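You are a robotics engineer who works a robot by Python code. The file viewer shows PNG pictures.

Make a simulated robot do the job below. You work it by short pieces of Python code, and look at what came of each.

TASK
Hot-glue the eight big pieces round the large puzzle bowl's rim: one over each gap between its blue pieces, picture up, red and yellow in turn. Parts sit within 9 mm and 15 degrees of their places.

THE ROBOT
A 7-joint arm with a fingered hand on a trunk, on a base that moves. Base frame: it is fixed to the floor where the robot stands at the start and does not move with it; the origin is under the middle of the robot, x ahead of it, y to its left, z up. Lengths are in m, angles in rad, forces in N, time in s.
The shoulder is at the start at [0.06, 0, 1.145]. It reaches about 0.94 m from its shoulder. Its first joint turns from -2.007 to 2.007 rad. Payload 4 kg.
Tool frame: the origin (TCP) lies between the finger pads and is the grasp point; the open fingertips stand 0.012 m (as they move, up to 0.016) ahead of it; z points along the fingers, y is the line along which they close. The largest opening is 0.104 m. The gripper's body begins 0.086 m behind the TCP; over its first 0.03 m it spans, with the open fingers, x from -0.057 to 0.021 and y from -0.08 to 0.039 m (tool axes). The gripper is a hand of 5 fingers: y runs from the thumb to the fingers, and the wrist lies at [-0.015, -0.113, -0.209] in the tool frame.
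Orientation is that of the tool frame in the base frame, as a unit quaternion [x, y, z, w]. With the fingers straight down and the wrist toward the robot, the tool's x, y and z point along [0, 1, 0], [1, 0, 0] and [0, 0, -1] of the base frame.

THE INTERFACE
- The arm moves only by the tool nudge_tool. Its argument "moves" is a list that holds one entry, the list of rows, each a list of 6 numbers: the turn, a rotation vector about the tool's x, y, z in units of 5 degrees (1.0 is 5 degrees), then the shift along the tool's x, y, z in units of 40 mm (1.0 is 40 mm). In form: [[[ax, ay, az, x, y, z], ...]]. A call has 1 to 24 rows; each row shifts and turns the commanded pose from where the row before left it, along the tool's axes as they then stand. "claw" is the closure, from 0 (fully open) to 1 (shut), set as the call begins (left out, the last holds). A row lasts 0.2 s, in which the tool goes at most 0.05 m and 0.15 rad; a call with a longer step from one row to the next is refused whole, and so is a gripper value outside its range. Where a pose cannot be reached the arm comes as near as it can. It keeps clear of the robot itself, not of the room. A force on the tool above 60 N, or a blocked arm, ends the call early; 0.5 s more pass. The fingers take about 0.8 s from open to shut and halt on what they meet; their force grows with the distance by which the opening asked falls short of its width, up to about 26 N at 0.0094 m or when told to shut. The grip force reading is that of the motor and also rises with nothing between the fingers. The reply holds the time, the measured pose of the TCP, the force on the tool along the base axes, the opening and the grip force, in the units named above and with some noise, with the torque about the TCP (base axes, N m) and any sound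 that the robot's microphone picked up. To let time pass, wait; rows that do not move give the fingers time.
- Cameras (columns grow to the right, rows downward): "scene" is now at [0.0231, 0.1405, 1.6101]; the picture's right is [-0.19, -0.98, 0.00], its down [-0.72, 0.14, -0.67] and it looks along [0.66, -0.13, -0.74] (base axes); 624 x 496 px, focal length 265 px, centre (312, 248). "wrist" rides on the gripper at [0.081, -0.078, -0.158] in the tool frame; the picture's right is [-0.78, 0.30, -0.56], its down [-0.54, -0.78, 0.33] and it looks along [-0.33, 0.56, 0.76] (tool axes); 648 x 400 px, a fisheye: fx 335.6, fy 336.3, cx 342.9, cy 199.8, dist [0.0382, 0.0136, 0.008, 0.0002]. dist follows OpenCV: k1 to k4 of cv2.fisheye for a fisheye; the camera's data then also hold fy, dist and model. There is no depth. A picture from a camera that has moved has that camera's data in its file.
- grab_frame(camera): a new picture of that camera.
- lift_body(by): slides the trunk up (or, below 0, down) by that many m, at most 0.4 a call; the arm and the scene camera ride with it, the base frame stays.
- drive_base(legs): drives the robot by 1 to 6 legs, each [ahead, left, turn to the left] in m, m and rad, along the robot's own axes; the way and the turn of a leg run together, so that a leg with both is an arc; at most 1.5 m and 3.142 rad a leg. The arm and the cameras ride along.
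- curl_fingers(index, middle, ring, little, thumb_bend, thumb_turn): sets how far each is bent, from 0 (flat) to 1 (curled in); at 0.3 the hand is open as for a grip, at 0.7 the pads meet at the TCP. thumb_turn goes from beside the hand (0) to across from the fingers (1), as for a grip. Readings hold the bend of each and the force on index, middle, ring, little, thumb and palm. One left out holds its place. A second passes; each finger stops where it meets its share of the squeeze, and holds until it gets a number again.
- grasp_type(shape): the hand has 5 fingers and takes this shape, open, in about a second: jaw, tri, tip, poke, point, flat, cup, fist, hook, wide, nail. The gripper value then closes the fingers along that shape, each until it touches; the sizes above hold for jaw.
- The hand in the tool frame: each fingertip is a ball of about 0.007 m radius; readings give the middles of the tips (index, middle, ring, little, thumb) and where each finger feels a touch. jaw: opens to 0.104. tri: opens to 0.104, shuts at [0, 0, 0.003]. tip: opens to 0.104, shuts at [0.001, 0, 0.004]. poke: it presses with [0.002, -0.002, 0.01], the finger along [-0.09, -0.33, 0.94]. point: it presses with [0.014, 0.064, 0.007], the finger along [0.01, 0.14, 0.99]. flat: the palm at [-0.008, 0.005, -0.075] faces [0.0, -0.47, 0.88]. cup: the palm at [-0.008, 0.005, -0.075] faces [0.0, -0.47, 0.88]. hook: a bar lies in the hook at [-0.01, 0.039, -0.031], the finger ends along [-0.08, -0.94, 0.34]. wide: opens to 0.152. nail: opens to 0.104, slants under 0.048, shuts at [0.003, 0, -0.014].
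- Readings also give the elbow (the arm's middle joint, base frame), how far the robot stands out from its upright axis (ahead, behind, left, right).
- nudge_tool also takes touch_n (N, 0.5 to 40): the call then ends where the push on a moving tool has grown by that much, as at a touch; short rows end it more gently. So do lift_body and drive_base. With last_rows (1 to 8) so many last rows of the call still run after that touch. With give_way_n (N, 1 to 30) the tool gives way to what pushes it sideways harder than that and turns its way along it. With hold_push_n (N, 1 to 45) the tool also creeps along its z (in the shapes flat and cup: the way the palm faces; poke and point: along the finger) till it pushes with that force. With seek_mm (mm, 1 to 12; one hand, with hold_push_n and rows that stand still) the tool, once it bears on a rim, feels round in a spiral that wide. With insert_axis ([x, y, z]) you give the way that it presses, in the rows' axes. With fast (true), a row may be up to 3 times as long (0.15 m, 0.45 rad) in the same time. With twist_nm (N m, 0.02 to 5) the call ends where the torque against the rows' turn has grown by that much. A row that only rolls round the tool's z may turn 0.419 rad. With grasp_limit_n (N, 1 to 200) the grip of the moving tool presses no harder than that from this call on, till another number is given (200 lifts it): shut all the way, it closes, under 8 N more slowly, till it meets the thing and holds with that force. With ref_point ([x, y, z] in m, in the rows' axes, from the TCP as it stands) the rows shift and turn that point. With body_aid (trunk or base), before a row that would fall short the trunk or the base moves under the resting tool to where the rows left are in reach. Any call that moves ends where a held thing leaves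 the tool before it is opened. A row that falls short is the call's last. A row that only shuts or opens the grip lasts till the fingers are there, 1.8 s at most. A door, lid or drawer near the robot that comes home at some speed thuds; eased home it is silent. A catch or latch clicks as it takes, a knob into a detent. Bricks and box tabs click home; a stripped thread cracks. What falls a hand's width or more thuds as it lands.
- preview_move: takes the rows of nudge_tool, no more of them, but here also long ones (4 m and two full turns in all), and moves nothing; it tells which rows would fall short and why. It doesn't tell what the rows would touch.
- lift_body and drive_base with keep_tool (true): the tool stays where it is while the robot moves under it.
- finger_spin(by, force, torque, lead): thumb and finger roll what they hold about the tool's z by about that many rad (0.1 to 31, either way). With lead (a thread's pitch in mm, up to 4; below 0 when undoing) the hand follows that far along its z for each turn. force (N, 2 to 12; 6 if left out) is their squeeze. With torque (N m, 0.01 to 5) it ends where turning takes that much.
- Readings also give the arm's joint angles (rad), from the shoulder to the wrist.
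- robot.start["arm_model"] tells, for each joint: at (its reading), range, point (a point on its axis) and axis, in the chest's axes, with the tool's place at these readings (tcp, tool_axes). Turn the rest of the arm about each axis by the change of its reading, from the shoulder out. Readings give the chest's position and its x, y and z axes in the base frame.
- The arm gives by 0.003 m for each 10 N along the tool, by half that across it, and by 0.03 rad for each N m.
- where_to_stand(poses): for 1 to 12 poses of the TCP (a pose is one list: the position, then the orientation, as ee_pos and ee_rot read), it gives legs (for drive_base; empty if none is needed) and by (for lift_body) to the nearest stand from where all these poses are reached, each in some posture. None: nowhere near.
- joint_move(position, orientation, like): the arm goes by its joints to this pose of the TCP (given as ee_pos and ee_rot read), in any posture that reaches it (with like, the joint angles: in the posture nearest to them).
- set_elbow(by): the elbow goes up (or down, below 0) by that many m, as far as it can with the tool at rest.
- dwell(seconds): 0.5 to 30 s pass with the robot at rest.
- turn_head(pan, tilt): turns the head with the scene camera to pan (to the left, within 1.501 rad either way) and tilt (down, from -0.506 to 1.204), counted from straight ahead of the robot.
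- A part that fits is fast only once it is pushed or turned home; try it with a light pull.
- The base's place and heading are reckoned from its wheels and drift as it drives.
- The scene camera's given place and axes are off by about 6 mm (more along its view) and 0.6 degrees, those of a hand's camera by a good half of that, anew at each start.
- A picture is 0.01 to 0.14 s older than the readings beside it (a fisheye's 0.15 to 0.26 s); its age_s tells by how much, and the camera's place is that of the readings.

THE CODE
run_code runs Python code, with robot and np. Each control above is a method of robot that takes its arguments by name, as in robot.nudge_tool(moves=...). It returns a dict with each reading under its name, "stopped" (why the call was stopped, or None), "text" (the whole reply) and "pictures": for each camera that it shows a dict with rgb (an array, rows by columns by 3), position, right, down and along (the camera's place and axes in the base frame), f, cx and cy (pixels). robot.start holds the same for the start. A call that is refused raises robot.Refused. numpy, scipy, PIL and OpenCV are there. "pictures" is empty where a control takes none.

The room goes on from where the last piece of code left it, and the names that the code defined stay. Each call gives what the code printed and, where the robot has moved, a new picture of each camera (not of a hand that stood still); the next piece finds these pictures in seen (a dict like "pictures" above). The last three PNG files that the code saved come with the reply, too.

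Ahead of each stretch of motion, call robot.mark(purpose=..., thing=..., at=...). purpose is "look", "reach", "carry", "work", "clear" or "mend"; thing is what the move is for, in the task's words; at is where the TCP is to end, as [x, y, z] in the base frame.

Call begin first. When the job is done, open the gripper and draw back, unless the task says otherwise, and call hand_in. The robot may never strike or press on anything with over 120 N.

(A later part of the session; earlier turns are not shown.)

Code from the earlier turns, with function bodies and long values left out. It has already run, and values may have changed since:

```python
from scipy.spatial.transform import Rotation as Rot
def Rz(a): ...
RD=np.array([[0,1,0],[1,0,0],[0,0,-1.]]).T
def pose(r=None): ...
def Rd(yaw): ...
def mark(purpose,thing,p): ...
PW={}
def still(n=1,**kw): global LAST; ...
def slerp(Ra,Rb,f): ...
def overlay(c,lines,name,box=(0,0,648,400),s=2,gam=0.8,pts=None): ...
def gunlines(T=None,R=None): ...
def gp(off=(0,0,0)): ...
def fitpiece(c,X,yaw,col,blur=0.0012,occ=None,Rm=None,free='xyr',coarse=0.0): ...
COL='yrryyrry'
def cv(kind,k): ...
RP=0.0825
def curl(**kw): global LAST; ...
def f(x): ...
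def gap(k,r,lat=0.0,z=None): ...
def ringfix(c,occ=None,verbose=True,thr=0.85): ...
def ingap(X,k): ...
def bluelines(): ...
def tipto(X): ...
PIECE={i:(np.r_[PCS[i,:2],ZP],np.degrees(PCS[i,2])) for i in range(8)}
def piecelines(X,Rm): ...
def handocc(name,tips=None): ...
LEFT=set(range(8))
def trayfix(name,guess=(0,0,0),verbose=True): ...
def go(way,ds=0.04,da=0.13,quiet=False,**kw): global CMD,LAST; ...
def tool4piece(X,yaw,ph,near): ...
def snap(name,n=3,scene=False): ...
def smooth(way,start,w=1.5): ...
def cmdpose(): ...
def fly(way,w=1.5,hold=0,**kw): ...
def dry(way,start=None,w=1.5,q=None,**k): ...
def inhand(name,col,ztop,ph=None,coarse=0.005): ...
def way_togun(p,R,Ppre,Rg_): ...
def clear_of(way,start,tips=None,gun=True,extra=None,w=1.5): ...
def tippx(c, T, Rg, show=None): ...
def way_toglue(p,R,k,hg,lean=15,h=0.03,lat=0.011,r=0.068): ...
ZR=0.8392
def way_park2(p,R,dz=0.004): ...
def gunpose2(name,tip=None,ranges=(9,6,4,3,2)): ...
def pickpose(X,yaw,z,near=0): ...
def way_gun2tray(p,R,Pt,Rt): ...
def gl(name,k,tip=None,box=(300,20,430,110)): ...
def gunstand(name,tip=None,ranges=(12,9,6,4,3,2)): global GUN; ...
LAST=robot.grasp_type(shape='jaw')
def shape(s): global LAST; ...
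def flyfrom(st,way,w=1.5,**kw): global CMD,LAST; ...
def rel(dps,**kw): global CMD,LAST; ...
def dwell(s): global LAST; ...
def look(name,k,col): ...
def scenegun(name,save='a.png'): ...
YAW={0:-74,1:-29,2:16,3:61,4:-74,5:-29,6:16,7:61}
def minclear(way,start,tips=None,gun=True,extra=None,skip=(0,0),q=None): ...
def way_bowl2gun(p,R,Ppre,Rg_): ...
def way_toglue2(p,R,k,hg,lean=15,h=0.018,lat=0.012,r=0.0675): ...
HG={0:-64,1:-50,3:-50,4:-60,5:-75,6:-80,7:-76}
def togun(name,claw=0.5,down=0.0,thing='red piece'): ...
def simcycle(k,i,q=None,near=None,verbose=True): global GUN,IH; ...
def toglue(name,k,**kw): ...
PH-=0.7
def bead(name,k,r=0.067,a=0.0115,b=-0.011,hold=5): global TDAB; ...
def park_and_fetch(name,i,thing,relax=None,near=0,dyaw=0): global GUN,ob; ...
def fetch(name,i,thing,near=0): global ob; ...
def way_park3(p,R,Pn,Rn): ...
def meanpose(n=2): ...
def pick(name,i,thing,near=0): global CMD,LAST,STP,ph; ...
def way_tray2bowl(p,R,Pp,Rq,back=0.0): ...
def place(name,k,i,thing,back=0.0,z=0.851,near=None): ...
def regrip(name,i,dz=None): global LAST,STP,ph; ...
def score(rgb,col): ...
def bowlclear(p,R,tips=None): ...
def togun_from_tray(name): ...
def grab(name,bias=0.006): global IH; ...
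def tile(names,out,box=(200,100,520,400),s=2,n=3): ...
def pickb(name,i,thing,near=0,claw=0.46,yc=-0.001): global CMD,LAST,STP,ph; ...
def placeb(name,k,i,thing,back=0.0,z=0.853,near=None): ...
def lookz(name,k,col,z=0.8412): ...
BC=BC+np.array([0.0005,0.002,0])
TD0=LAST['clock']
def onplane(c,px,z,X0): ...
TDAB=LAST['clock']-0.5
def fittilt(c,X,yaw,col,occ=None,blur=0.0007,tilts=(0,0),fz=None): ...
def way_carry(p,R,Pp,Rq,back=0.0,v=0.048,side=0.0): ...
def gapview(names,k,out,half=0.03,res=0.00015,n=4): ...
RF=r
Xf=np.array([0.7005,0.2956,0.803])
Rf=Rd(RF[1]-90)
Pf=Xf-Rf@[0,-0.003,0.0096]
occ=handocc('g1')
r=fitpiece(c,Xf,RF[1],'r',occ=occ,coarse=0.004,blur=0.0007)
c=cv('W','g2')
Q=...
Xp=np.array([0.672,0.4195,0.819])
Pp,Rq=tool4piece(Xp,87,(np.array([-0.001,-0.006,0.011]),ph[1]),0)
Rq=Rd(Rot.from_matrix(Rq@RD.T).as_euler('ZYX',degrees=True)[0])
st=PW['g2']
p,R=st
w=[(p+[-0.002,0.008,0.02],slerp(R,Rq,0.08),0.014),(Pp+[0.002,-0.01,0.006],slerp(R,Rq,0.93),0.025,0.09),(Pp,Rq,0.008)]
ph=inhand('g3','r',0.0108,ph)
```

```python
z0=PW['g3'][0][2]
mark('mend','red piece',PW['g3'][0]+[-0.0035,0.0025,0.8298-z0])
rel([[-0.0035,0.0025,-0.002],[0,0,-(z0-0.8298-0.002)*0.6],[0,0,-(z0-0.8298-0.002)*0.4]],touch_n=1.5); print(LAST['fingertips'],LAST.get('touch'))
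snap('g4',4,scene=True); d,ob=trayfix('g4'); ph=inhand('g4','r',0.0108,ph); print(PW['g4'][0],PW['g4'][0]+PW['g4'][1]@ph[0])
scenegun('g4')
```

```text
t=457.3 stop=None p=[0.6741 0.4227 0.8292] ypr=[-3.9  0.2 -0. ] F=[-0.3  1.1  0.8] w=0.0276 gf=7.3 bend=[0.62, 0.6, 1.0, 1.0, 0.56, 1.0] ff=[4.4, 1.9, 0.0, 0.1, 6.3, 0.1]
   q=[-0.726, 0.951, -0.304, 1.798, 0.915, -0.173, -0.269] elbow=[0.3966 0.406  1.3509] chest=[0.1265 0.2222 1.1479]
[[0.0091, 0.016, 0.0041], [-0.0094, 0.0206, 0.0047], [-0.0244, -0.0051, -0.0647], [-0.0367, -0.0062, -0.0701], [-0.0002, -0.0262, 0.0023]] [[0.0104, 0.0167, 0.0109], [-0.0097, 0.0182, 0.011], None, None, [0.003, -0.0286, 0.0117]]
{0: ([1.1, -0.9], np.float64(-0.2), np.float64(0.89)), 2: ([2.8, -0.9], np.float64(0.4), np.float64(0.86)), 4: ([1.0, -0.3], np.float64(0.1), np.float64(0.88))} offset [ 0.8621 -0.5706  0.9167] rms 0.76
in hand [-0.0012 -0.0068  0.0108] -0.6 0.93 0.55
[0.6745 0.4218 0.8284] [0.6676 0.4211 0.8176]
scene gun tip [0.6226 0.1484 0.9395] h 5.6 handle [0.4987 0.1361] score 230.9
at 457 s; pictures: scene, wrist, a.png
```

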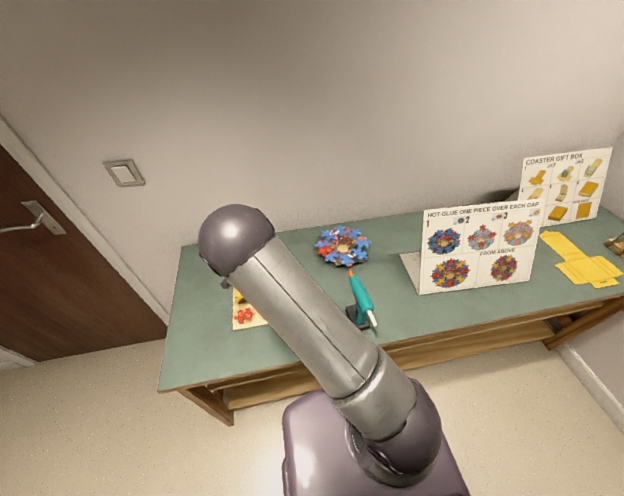

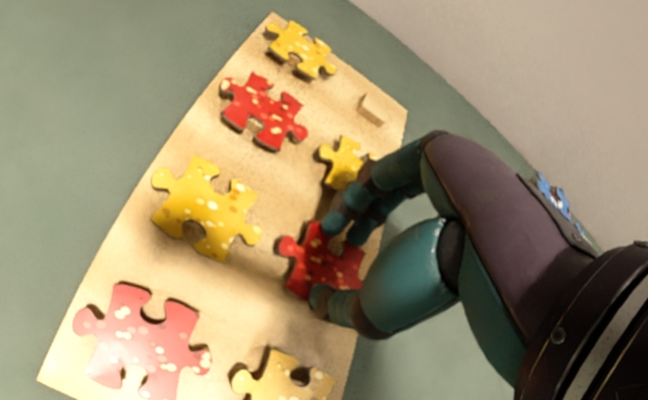

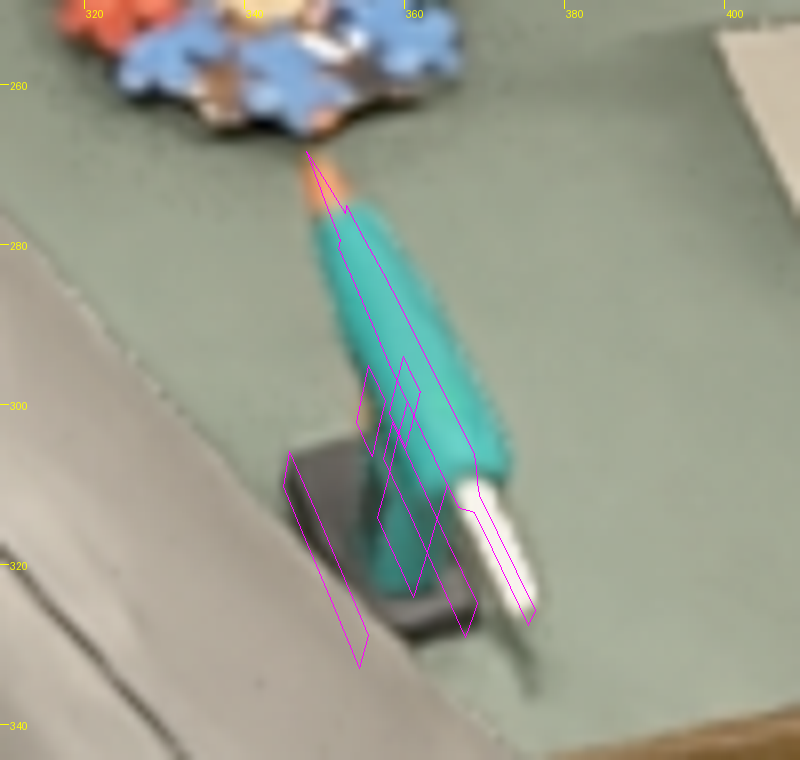

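```python
PIECE[5]=(np.array([0.6667,0.4217,0.8159]),86.6); LEFT.add(5)
GUN={'tip':np.array([0.6246,0.149,0.9395]),'R':Rz(4.8)}
def togun_from_tray2(name,claw=0.5):
    Ppre,Rg_=gp((0.006,-0.07,0.02)); p,R=st=cmdpose()
    w=[(p+[0,0,0.0003],R,1,1,2),(p+[0,0,0.02],R,0.016),(p+[0.01,-0.05,0.06],R,0.035),((0.755,0.2,0.975),slerp(R,Rg_,0.15),0.046,0.14),((0.68,0.06,1.0),slerp(R,Rg_,0.45),0.046,0.14),((0.55,0.03,0.94),slerp(R,Rg_,0.9),0.044,0.14),(Ppre,Rg_,0.025)]
    minclear(w,st,skip=(4,0)); return w,Ppre
CMD=None
w,Ppre=togun_from_tray2('g5')
mark('reach','glue gun',Ppre)
fly(w,claw=0.5,grasp_limit_n=200)
if not LAST['stopped']:
    shape('jaw'); snap('g5',3,scene=True); gunstand('g5'); print(GUN)
    overlay(cv('W','g5'),gunlines()+bluelines(),'a.png')
```

```text
rows 22 {'table': (44, 4), 'tray': (28, 4), 'card': (52, 16), 'gun': (39, 21)} ik 0.0002 dq [1.4 0.5 1.  0.3 0.6 0.8 0.7] q [ 1.5   1.45  0.64  1.57  0.52  1.22 -1.27]
t=463.5 stop=None p=[0.5092 0.0685 0.8888] ypr=[  7.7 -10.8  74.6] F=[ 0.1  0.  -0.3] w=0.0526 gf=0.0 bend=[0.49, 0.5, 0.95, 0.96, 0.5, 1.0] ff=[0.1, 0.0, 0.0, 0.1, 0.0, 0.1]
   q=[1.515, 1.471, 0.658, 1.555, 0.487, 1.218, -1.25] elbow=[ 0.2052 -0.1297  1.1833] chest=[0.1249 0.217  1.1488]
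   err mm [-1.4 -1.4 -0.7] deg [-0.13 -0.23  0.01]
   rows 22  took 6.2
t=464.4 stop=None p=[0.5092 0.0685 0.8887] ypr=[  7.7 -10.8  74.6] F=[ 0.5 -0.2  0.5] w=0.1036 gf=0.1 bend=[0.31, 0.3, 0.34, 0.41, 0.3, 0.98] ff=[0.1, 0.0, 0.0, 0.1, 0.0, 0.0]
   q=[1.515, 1.471, 0.658, 1.555, 0.487, 1.218, -1.251] elbow=[ 0.2052 -0.1297  1.1833] chest=[0.1249 0.217  1.1488]
track [0.6243 0.1511 0.9395] [4.9 0.  0. ] n 102 / 104 med 0.26 inl 0.95
{'tip': array([0.6243, 0.1511, 0.9395]), 'R': array([[ 0.9963, -0.086 ,  0.    ],
       [ 0.086 ,  0.9963,  0.    ],
       [ 0.    ,  0.    ,  1.    ]])}
at 464 s; pictures: scene, wrist, a.png
```

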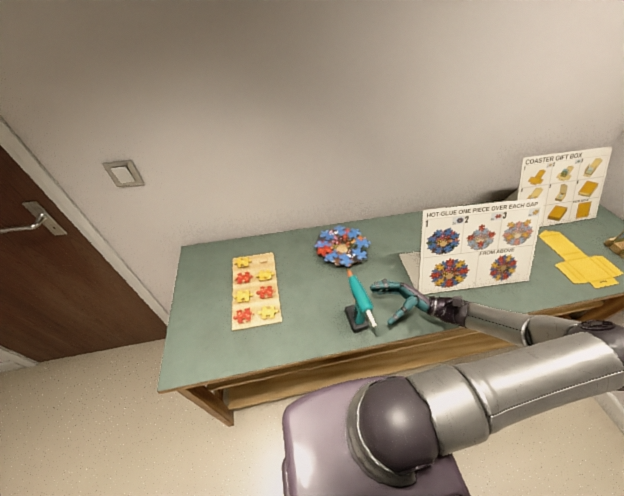

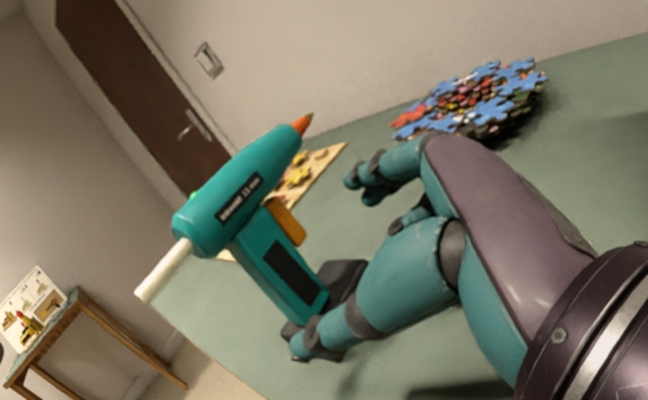

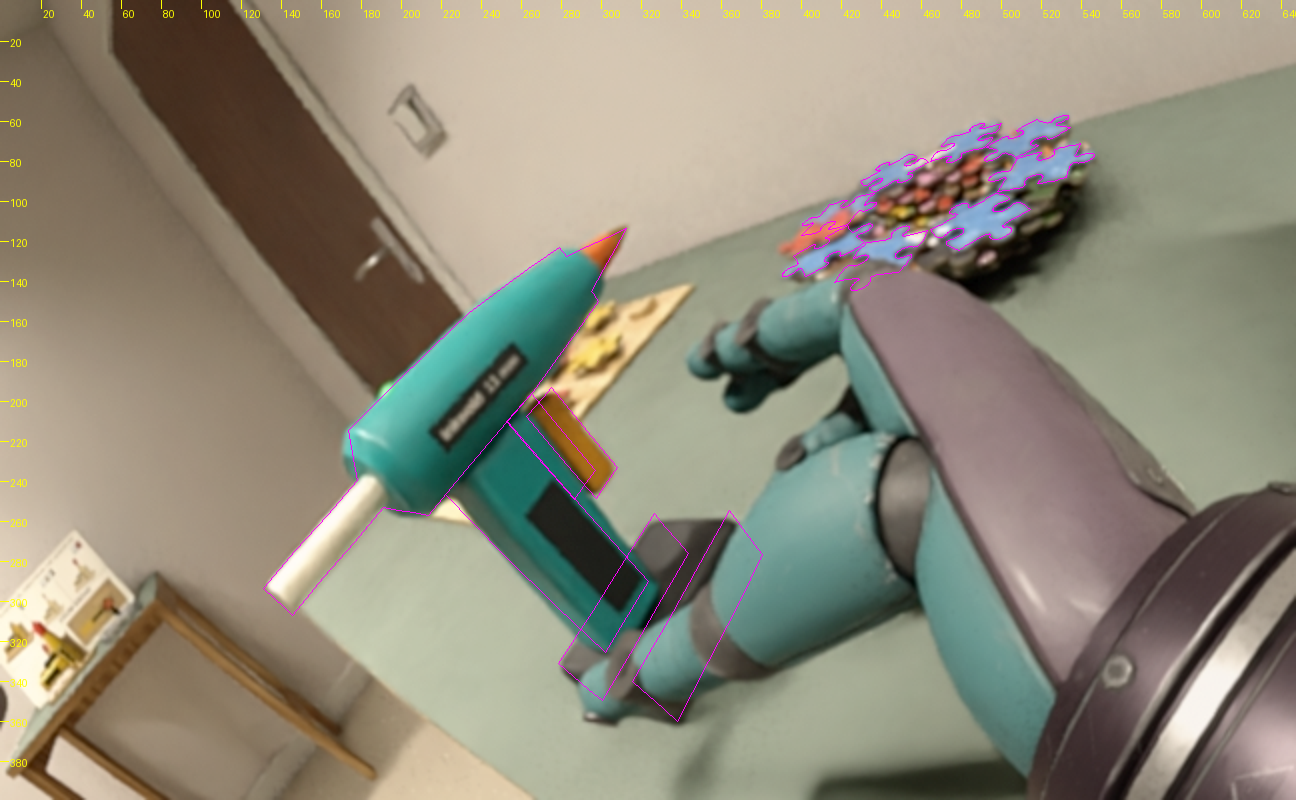

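```python
ZB=0.8203; ZT=0.0013
def pickb(name,i,thing,near=0,claw=0.46,yc=-0.002):
    global ph,STP,CMD,LAST
    X=ob[i][0]+[-0.001,0.0005,0]
    Pt,Rt=tool4piece(X,ob[i][1],(np.array([0,yc,ZT]),Rd(0).T@Rz(90)),near); Pt[2]=ZB
    mark('reach',thing,Pt)
    p,R=cmdpose()
    go([(p+(Pt-p)*[0.75,0.75,0.15],slerp(R,Rt,0.75)),(p+(Pt-p)*[1,1,0.55],Rt),(Pt,Rt)],claw=claw,grasp_limit_n=200)
    snap(name+'0',6); e=PW[name+'0'][0]-Pt; print('   err avg',(e*1000).round(1),LAST['fingertips'],LAST.get('touch'))
    if max(LAST['finger forces'])>0.6 or LAST['stopped']: print('TOUCHED'); return False
    if e[2]>0.0006 or e[2]<-0.0013: rel([[0,0,-e[2]]]+[[0,0,0]]*3,claw=1,grasp_limit_n=7)
    else: still(1,claw=1,grasp_limit_n=7)
    print(LAST['fingertips'],LAST.get('touch'))
    snap(name,4); STP=((PW[name][0]+cmdpose()[0])/2,cmdpose()[1]); ph=inhand(name,COL[i],ZT,(np.array([0,yc,ZT]),Rd(0).T@Rz(90)))
    t=LAST.get('touch') or [None]*5; f=LAST['finger forces']; print('z',PW[name][0][2],'age',LAST['clock']-TDAB)
    return all(t[j] is not None and t[j][2]<0.0052 for j in(0,1,4)) and 0.034<LAST['grip_width']<0.046 and f[4]>3.5
def placeb(name,k,i,thing,back=0.0,z=0.8518,near=None):
    Pp,Rq=tool4piece(gap(k,RP),PH+45*k,ph,YAW[k] if near is None else near); Pp[2]=z
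    w=way_tray2bowl(*STP,Pp,Rq,back); minclear(w,STP,skip=(2,0))
    mark('carry',thing,Pp)
    flyfrom(STP,w); LEFT.discard(i)
    print(LAST['fingertips'],LAST.get('touch'))
    if LAST['stopped']: return None
    snap(name,4); r=lookz(name,k,COL[i],PW[name][0][2]-ZT); print('z',PW[name][0][2],'age',LAST['clock']-TDAB); return r
def lookz(name,k,col,z=0.8412):
    snap(name,4); c=cv('W',name); occ=handocc(name); D=ringfix(c,occ,thr=0.8)
    r=fitpiece(c,gap(k,RP,0,z),PH+45*k,col,occ=occ,coarse=0.004,blur=0.0007)
    if r: print('piece in gap',ingap(r[0],k)[:2],round(r[1]-PH-45*k,1),np.round(r[2:],2),'uv err',(r[0]-gap(k,RP))[:2])
    overlay(c,bluelines()+[piecelines(gap(k,RP,0,z),Rz(PH+45*k))],'a.png',box=(200,100,520,400),s=4); return r
def way_gun2tray(p,R,Pt,Rt):
    G=GUN['R']; dx=float(np.clip((G.T@(gp((0.006,0,0))[0]-p))[0],0.0,0.014))
    return [(p+G@[0.003+dx*0.8,-0.010,0.002],R,0.009+dx*0.35),(p+G@[0.006+dx,-0.07,0.02],R,0.04),
            ((0.575,0.04,0.985),slerp(R,Rt,0.25),0.07,0.26),((0.69,0.085,1.02),slerp(R,Rt,0.65),0.07,0.26),
            ((min(0.76,Pt[0]+0.07),0.24,0.985),slerp(R,Rt,0.85),0.075,0.26),
            ((Pt[0]-0.005,Pt[1]-0.04,0.895),slerp(R,Rt,0.99),0.085,0.26),(Pt,Rt,0.045)]
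DOFF=np.array([0.005,0.003,0])
def doff(k): return Rz(HG[k]+60)@DOFF
def beadstart(name,k,r=0.0655,a=0.017):
    global TD0
    P1,R1=tipto(gap(k,r,a,ZR+0.009)-doff(k))
    mark('work','glue',P1)
    p,R=cmdpose()
    go([(p+(P1-p)*[0.7,0.7,0.4],R1),(P1,R1)]+[(P1+[0,0,-0.0001*j],R1) for j in(1,2,3,4)],claw=1,grasp_limit_n=200)
    TD0=LAST['clock']; return gl(name,k,box=(300,10,430,100))
ok=grab('g6'); print(ok)
overlay(cv('W','g6'),[],'a.png',box=(120,40,480,380),s=3)
```

```text
t=466.1 stop=None p=[0.5055 0.1328 0.8718] ypr=[  7.6 -10.8  74.8] F=[0.4 0.1 1. ] w=0.1036 gf=0.0 bend=[0.3, 0.3, 0.3, 0.31, 0.3, 0.97] ff=[0.0, 0.0, 0.0, 0.0, 0.1, 0.0]
   q=[1.511, 1.518, 0.661, 1.707, 0.499, 1.051, -1.342] elbow=[ 0.2017 -0.1294  1.1678] chest=[0.1248 0.2172 1.1488]
   err mm [ 0.4 -2.2 -0.7] deg [ 0.04 -0.14 -0.17]
   rows 6  took 1.7
   offset [ 0.0062 -0.0088  0.0023]
t=469.6 stop=None p=[0.5055 0.133  0.8717] ypr=[  7.6 -10.8  74.8] F=[-0.5  0.3  0.7] w=0.0403 gf=8.1 bend=[0.44, 0.63, 0.58, 0.58, 0.55, 1.0] ff=[3.4, 3.2, 0.0, 0.0, 6.9, 0.0]
   q=[1.511, 1.518, 0.661, 1.707, 0.499, 1.049, -1.342] elbow=[ 0.2034 -0.1309  1.1684] chest=[0.1248 0.2172 1.1488]
[[0.0065, 0.0414, 0.004], [-0.0112, 0.016, 0.0036], [-0.0274, 0.0233, -0.0011], [-0.0421, 0.0242, -0.0124], [-0.0006, -0.0279, 0.0026]] [[0.0067, 0.0358, 0.0035], [-0.0096, 0.011, 0.0035], None, None, [-0.0003, -0.0233, 0.0028]]
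track [0.6249 0.1495 0.9403] [ 4.8 -0.2  0.5] n 97 / 104 med 0.25 inl 1.0
   tip px [357.7  67.8]
fingers on gun [[-0.0808, 0.0021, -0.0559], [-0.1023, -0.0043, -0.0772], [-0.1474, -0.0048, -0.075]]
False
at 470 s; pictures: scene, wrist, a.png
```

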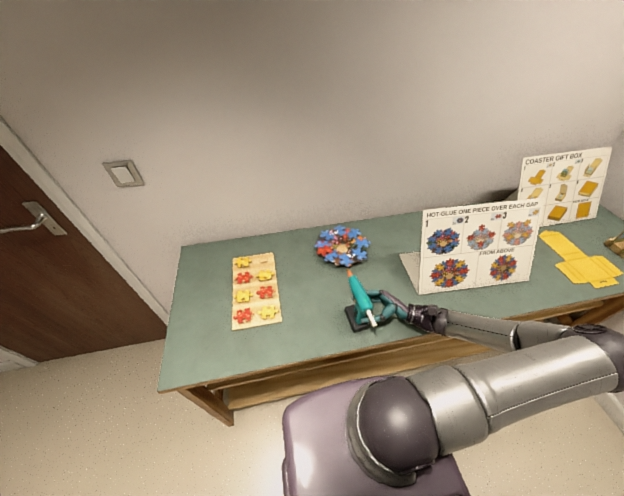

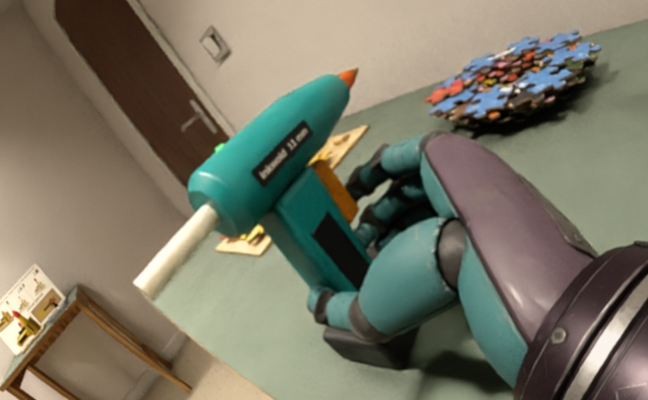

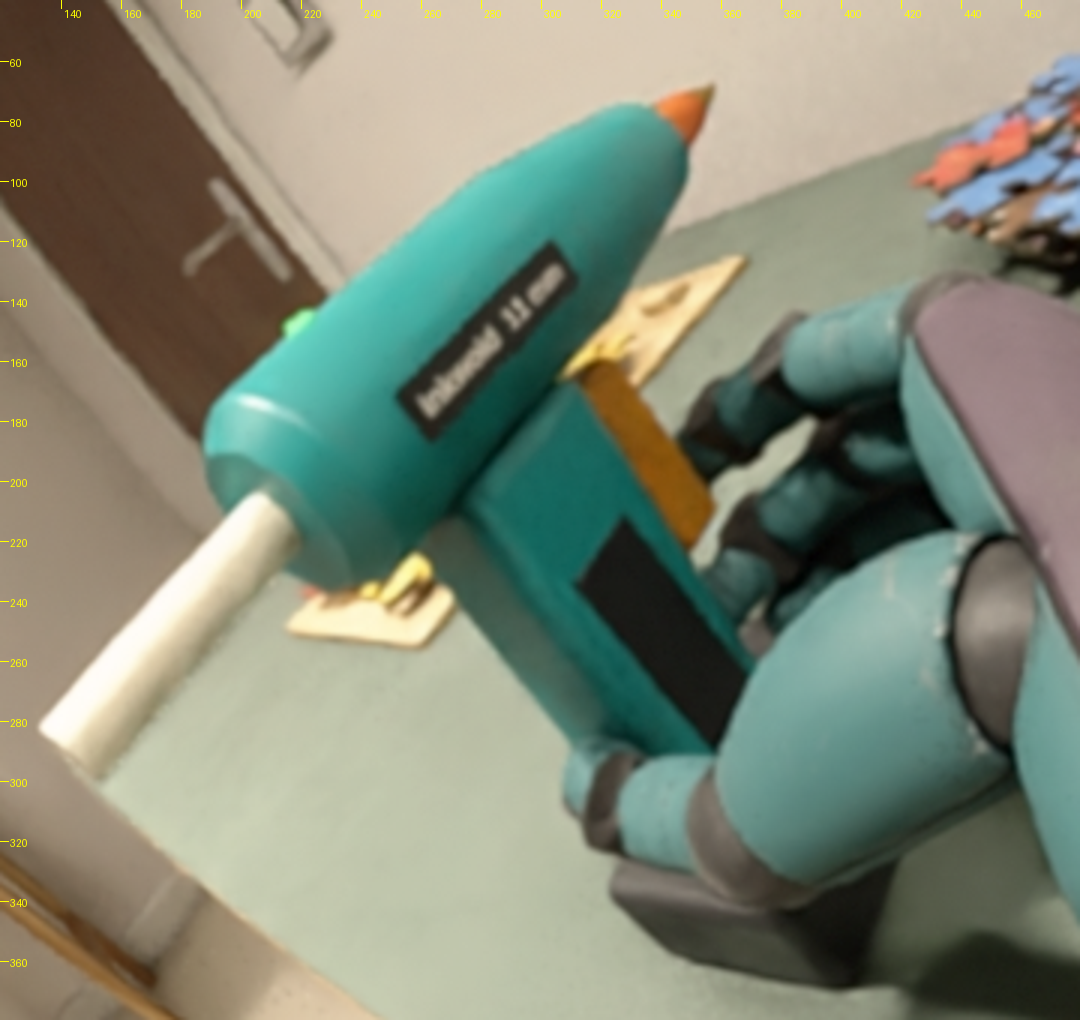

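```python
o=Rz(PH+45*4).T@doff(4); print(o)
toglue('g7',4,lat=0.017-o[1],r=0.0655-o[0]+0.004)
```

```text
[-0.0056 -0.0016  0.    ]
   rows 19 {'table': (30, 3), 'bowl': (37, 16)} ik 0.0002 dq [0.2 0.2 0.1 0.1 0.4 0.2 0.7] q [1.23 1.11 0.68 1.88 1.28 0.62 0.13]
t=473.9 stop=None p=[0.6865 0.1088 0.9705] ypr=[ -1.2  69.  134.3] F=[ 0.3 -0.  -3.6] w=0.0378 gf=14.9 bend=[0.45, 0.62, 0.58, 0.59, 0.57, 1.0] ff=[6.7, 8.5, 0.1, 0.1, 11.4, 0.0]
   q=[1.23, 1.124, 0.688, 1.874, 1.278, 0.621, 0.117] elbow=[ 0.2887 -0.0782  1.2995] chest=[0.1256 0.2181 1.1474]
   err mm [ 1.3  2.1 -1.3] deg [-0.18 -0.1   0.38]
   rows 19  took 4.3
[[0.0061, 0.0397, 0.0037], [-0.012, 0.0174, 0.0064], [-0.0274, 0.0233, -0.0011], [-0.0428, 0.0242, -0.0114], [-0.0013, -0.0258, 0.0028]] [[0.0069, 0.0355, 0.0036], [-0.0095, 0.0129, 0.0051], None, None, [-0.0016, -0.0209, 0.0034]]
track [0.7566 0.0648 0.8574] [19.9 75.9 76.8] n 88 / 104 med 0.25 inl 0.95
   tip px [352.8  65.3]
tip in gap [0.07   0.0208 0.0192]
fingers on gun [[-0.084, 0.001, -0.0567], [-0.1032, -0.0016, -0.078], [-0.1474, -0.0057, -0.0734]]
ring offsets [[0.0, -6.1, -4.4, -0.3, 0.9], [4.0, -2.7, -3.7, -0.4, 0.9], [5.0, -2.1, -2.7, -0.5, 0.9], [7.0, -5.3, -3.1, 0.1, 0.9]]
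at 474 s; pictures: scene, wrist, a.png, b.png
```

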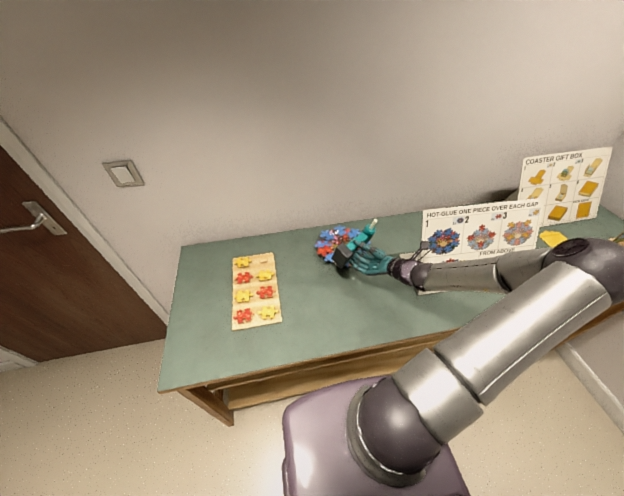

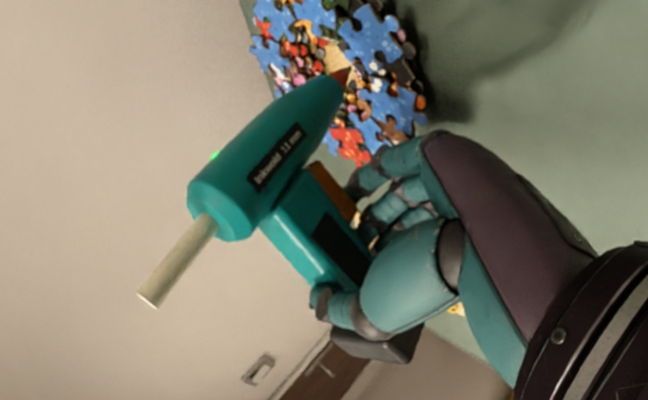

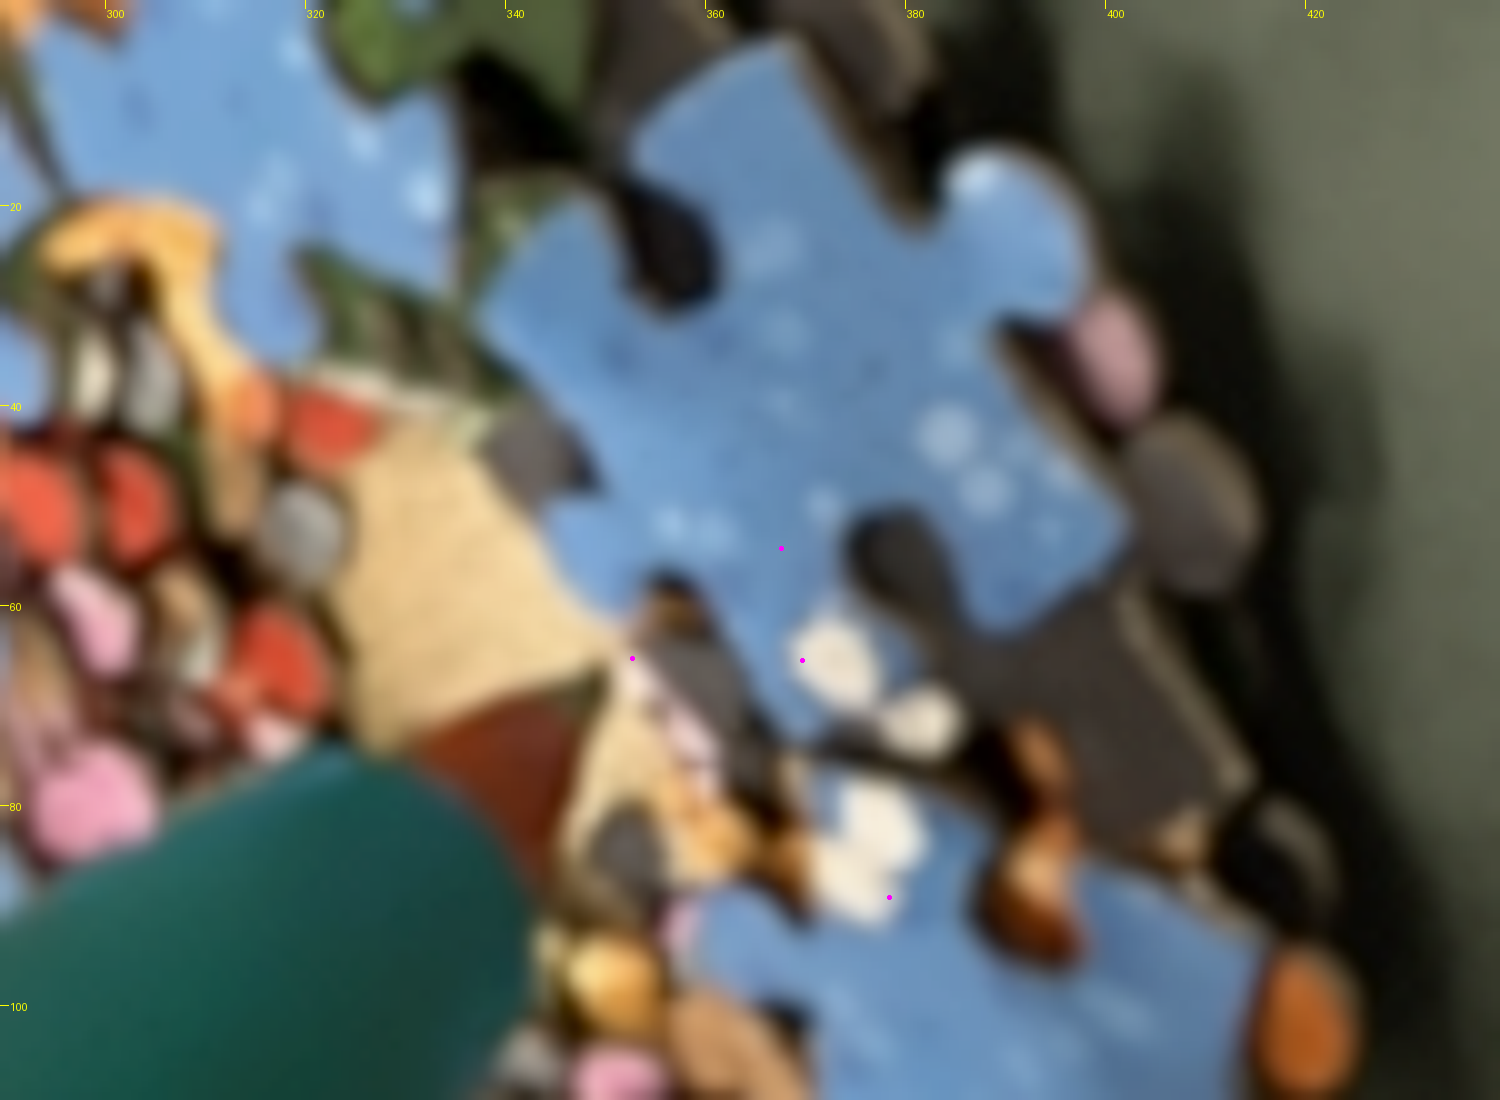

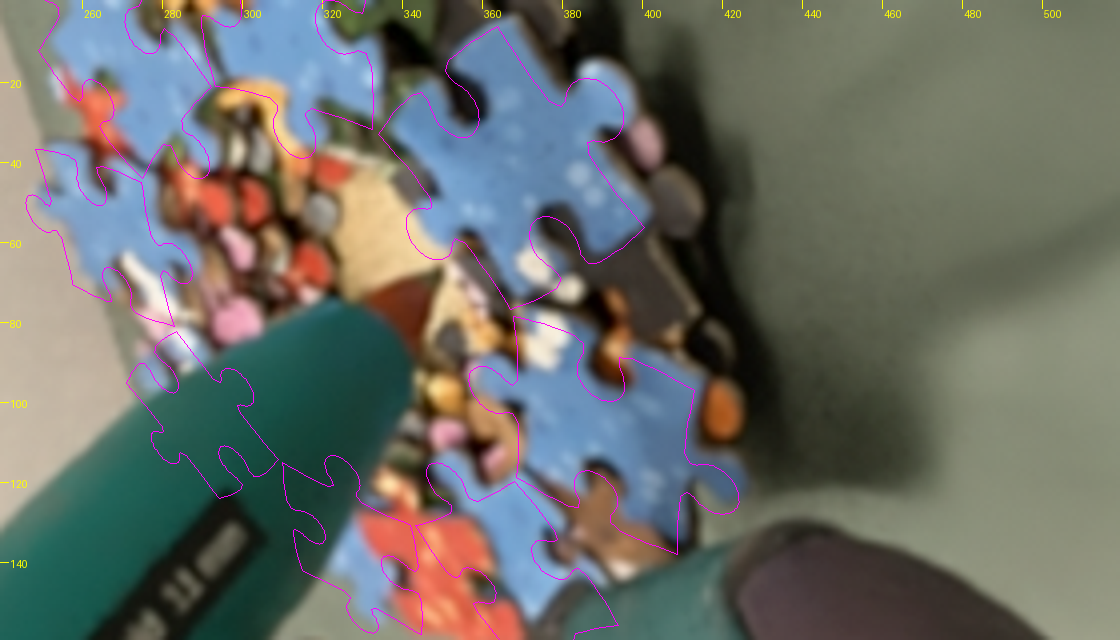

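```python
BC=BC+np.array([0,-0.001,0])
T,Rg=beadstart('g8',4)
```

```text
t=475.1 stop=None p=[0.6858 0.1083 0.961 ] ypr=[ -1.2  69.1 134.5] F=[ 0.2 -0.  -3.6] w=0.0337 gf=26.1 bend=[0.46, 0.61, 0.6, 0.6, 0.57, 1.0] ff=[11.2, 13.5, 0.0, 0.0, 21.2, 0.0]
   q=[1.229, 1.15, 0.681, 1.866, 1.278, 0.618, 0.096] elbow=[ 0.2928 -0.0818  1.29  ] chest=[0.1256 0.2181 1.1473]
   err mm [ 0.5 -0.5  0. ] deg [ 0.05  0.06 -0.15]
[[0.0063, 0.0381, 0.0041], [-0.0109, 0.0181, 0.0048], [-0.0266, 0.0204, 0.0007], [-0.0425, 0.0226, -0.0125], [0.0013, -0.0244, 0.0029]] [[0.0065, 0.034, 0.0036], [-0.0106, 0.014, 0.0054], None, None, [0.0006, -0.0189, 0.0034]]
track [0.7549 0.0666 0.845 ] [26.2 75.8 84.9] n 89 / 104 med 0.26 inl 0.94
   tip px [357.1  65.1]
tip in gap [0.0709 0.0176 0.0068]
fingers on gun [[-0.0873, 0.001, -0.057], [-0.1039, -0.0037, -0.077], [-0.1479, -0.0054, -0.0722]]
at 475 s; pictures: scene, wrist, a.png
```

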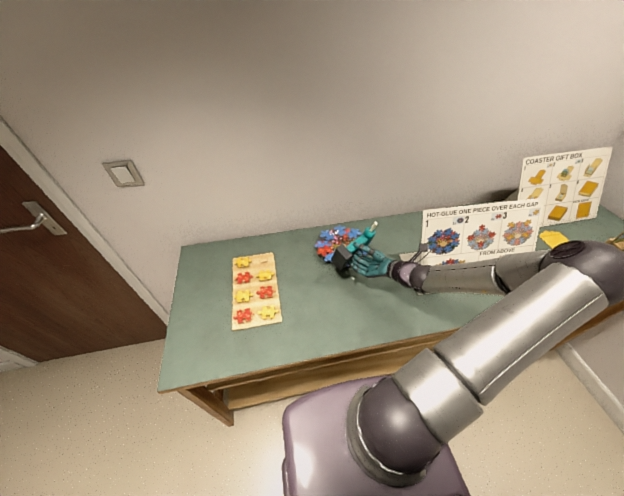

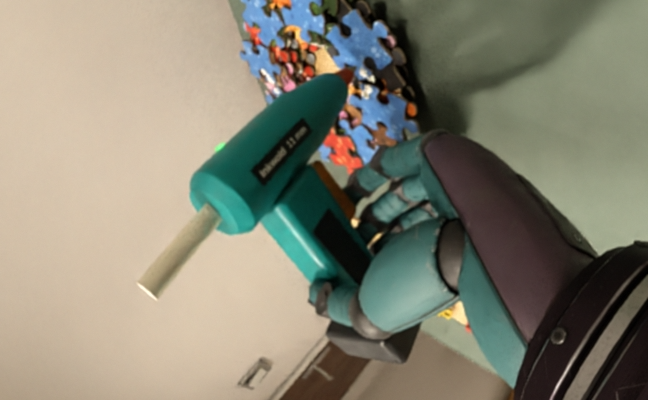

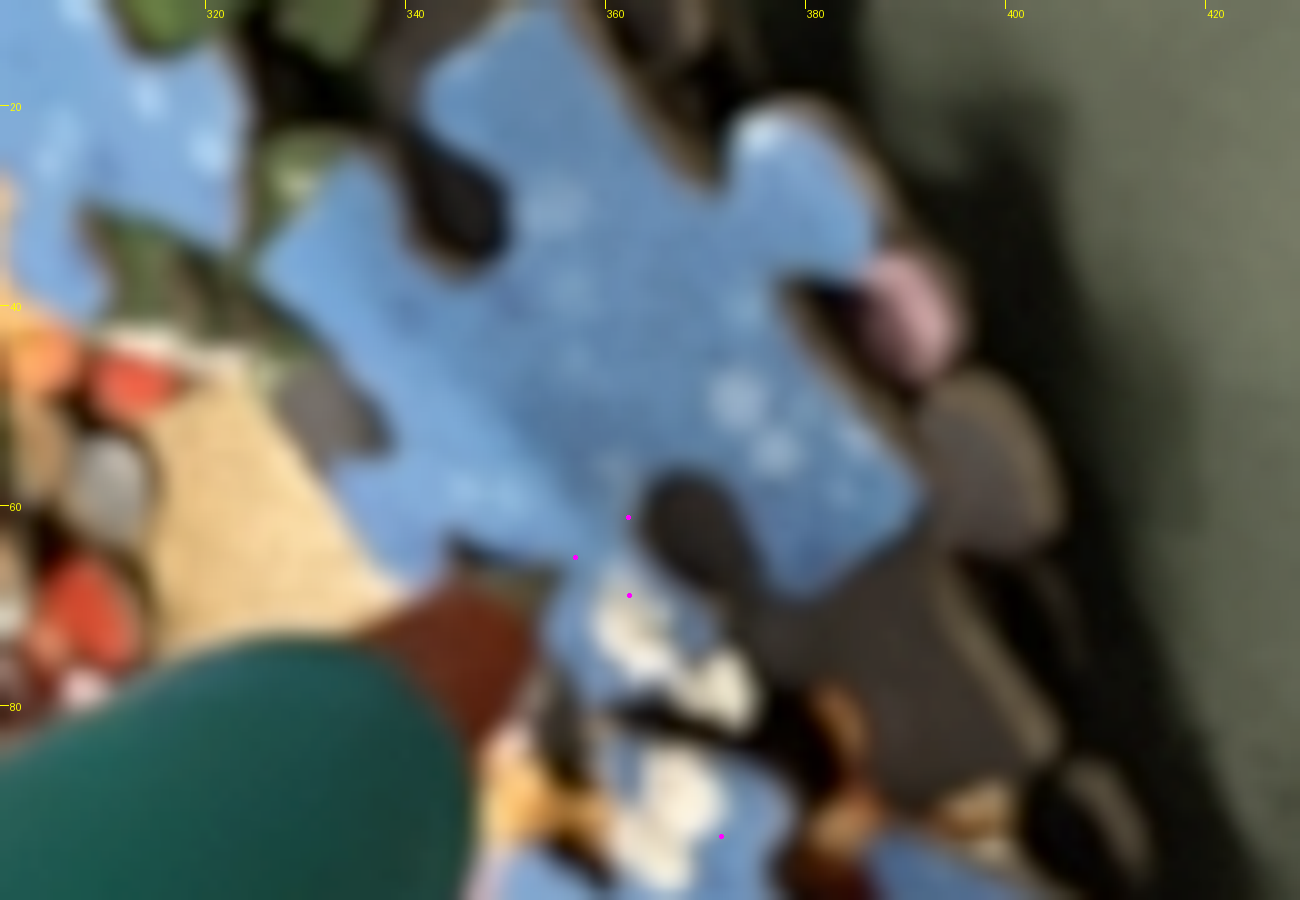

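```python
curl(middle=0.8); TD0=LAST['clock']
T,Rg=gl('g9',4,box=(300,20,430,110))
```

```text
t=476.0 stop=None p=[0.6858 0.1083 0.961 ] ypr=[ -1.2  69.1 134.5] F=[ 0.7 -0.1 -4.1] w=0.0468 gf=21.8 bend=[0.46, 0.6, 0.6, 0.6, 0.57, 1.0] ff=[12.1, 11.8, 0.1, 0.0, 20.1, 0.1]
   q=[1.229, 1.15, 0.681, 1.866, 1.278, 0.618, 0.096] elbow=[ 0.2928 -0.0818  1.29  ] chest=[0.1255 0.218  1.1473]
   tips [[0.0063, 0.0381, 0.0041], [-0.0117, 0.0198, 0.0054], [-0.0266, 0.0204, 0.0007], [-0.0425, 0.0226, -0.0125], [0.0, -0.0219, 0.0024]] touch [[0.0066, 0.0342, 0.0031], [-0.0109, 0.0143, 0.005], None, None, [-0.0013, -0.0191, 0.003]]
[[0.0063, 0.0381, 0.0041], [-0.0117, 0.0198, 0.0054], [-0.0266, 0.0204, 0.0007], [-0.0425, 0.0226, -0.0125], [0.0, -0.0219, 0.0024]] [[0.0066, 0.0342, 0.0031], [-0.0109, 0.0143, 0.005], None, None, [-0.0013, -0.0191, 0.003]]
track [0.7559 0.0667 0.8449] [24.7 75.1 83.9] n 92 / 104 med 0.24 inl 0.96
   tip px [356.2  64.9]
tip in gap [0.0699 0.0178 0.0066]
fingers on gun [[-0.0882, 0.0008, -0.0568], [-0.1031, -0.0034, -0.0773], [-0.1462, -0.0057, -0.0722]]
at 476 s; pictures: scene, wrist, a.png
```

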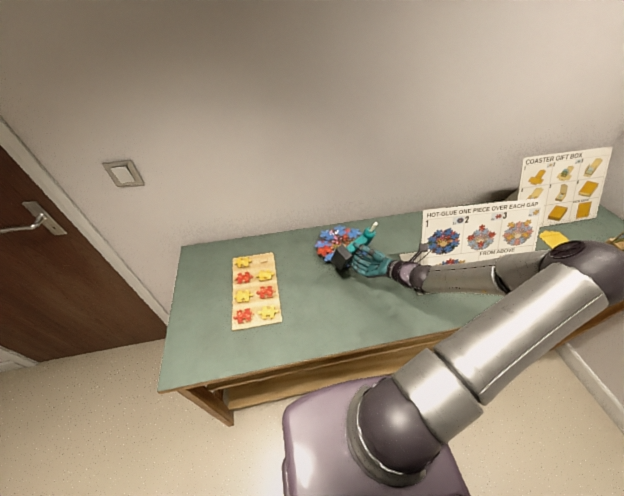

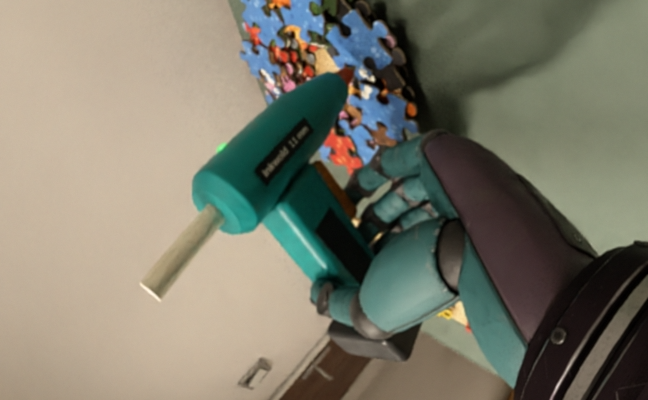

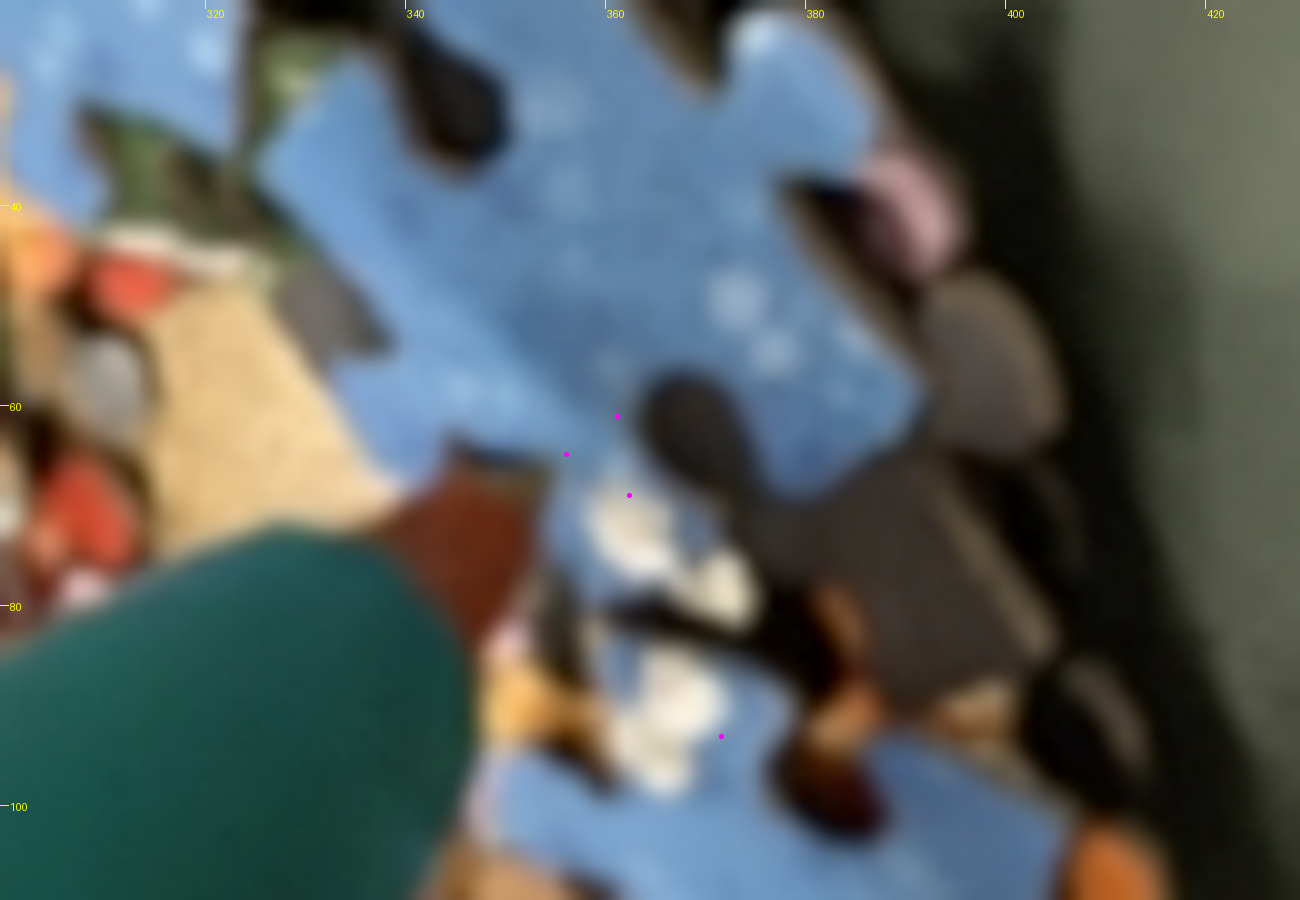

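```python
curl(middle=0.575); TD0=LAST['clock']
T,Rg=gl('g10',4,box=(300,20,430,110))
```

```text
t=477.4 stop=None p=[0.6858 0.1083 0.961 ] ypr=[ -1.2  69.1 134.5] F=[ 0.6 -0.4 -3. ] w=0.0452 gf=20.6 bend=[0.44, 0.56, 0.59, 0.6, 0.59, 1.0] ff=[14.1, 6.7, 1.2, 0.1, 18.3, 0.0]
   q=[1.229, 1.15, 0.681, 1.866, 1.278, 0.618, 0.096] elbow=[ 0.2928 -0.0818  1.29  ] chest=[0.1255 0.218  1.1473]
   tips [[0.0061, 0.0406, 0.0041], [-0.013, 0.0222, 0.0062], [-0.028, 0.0209, -0.0006], [-0.0425, 0.0226, -0.0125], [-0.0003, -0.0184, 0.0019]] touch [[0.0077, 0.0367, 0.0042], [-0.0119, 0.0196, 0.0057], [-0.0265, 0.0153, -0.0001], None, [-0.0008, -0.0137, 0.0012]]
[[0.0061, 0.0406, 0.0041], [-0.013, 0.0222, 0.0062], [-0.028, 0.0209, -0.0006], [-0.0425, 0.0226, -0.0125], [-0.0003, -0.0184, 0.0019]] [[0.0077, 0.0367, 0.0042], [-0.0119, 0.0196, 0.0057], [-0.0265, 0.0153, -0.0001], None, [-0.0008, -0.0137, 0.0012]]
track [0.7612 0.0663 0.8412] [21.4 73.7 80.3] n 92 / 104 med 0.27 inl 0.93
   tip px [353.5  61. ]
tip in gap [0.0649 0.0196 0.0029]
fingers on gun [[-0.0916, 0.0, -0.0578], [-0.1069, -0.0032, -0.0793], [-0.149, -0.0056, -0.0719]]
at 477 s; pictures: scene, wrist, a.png
```

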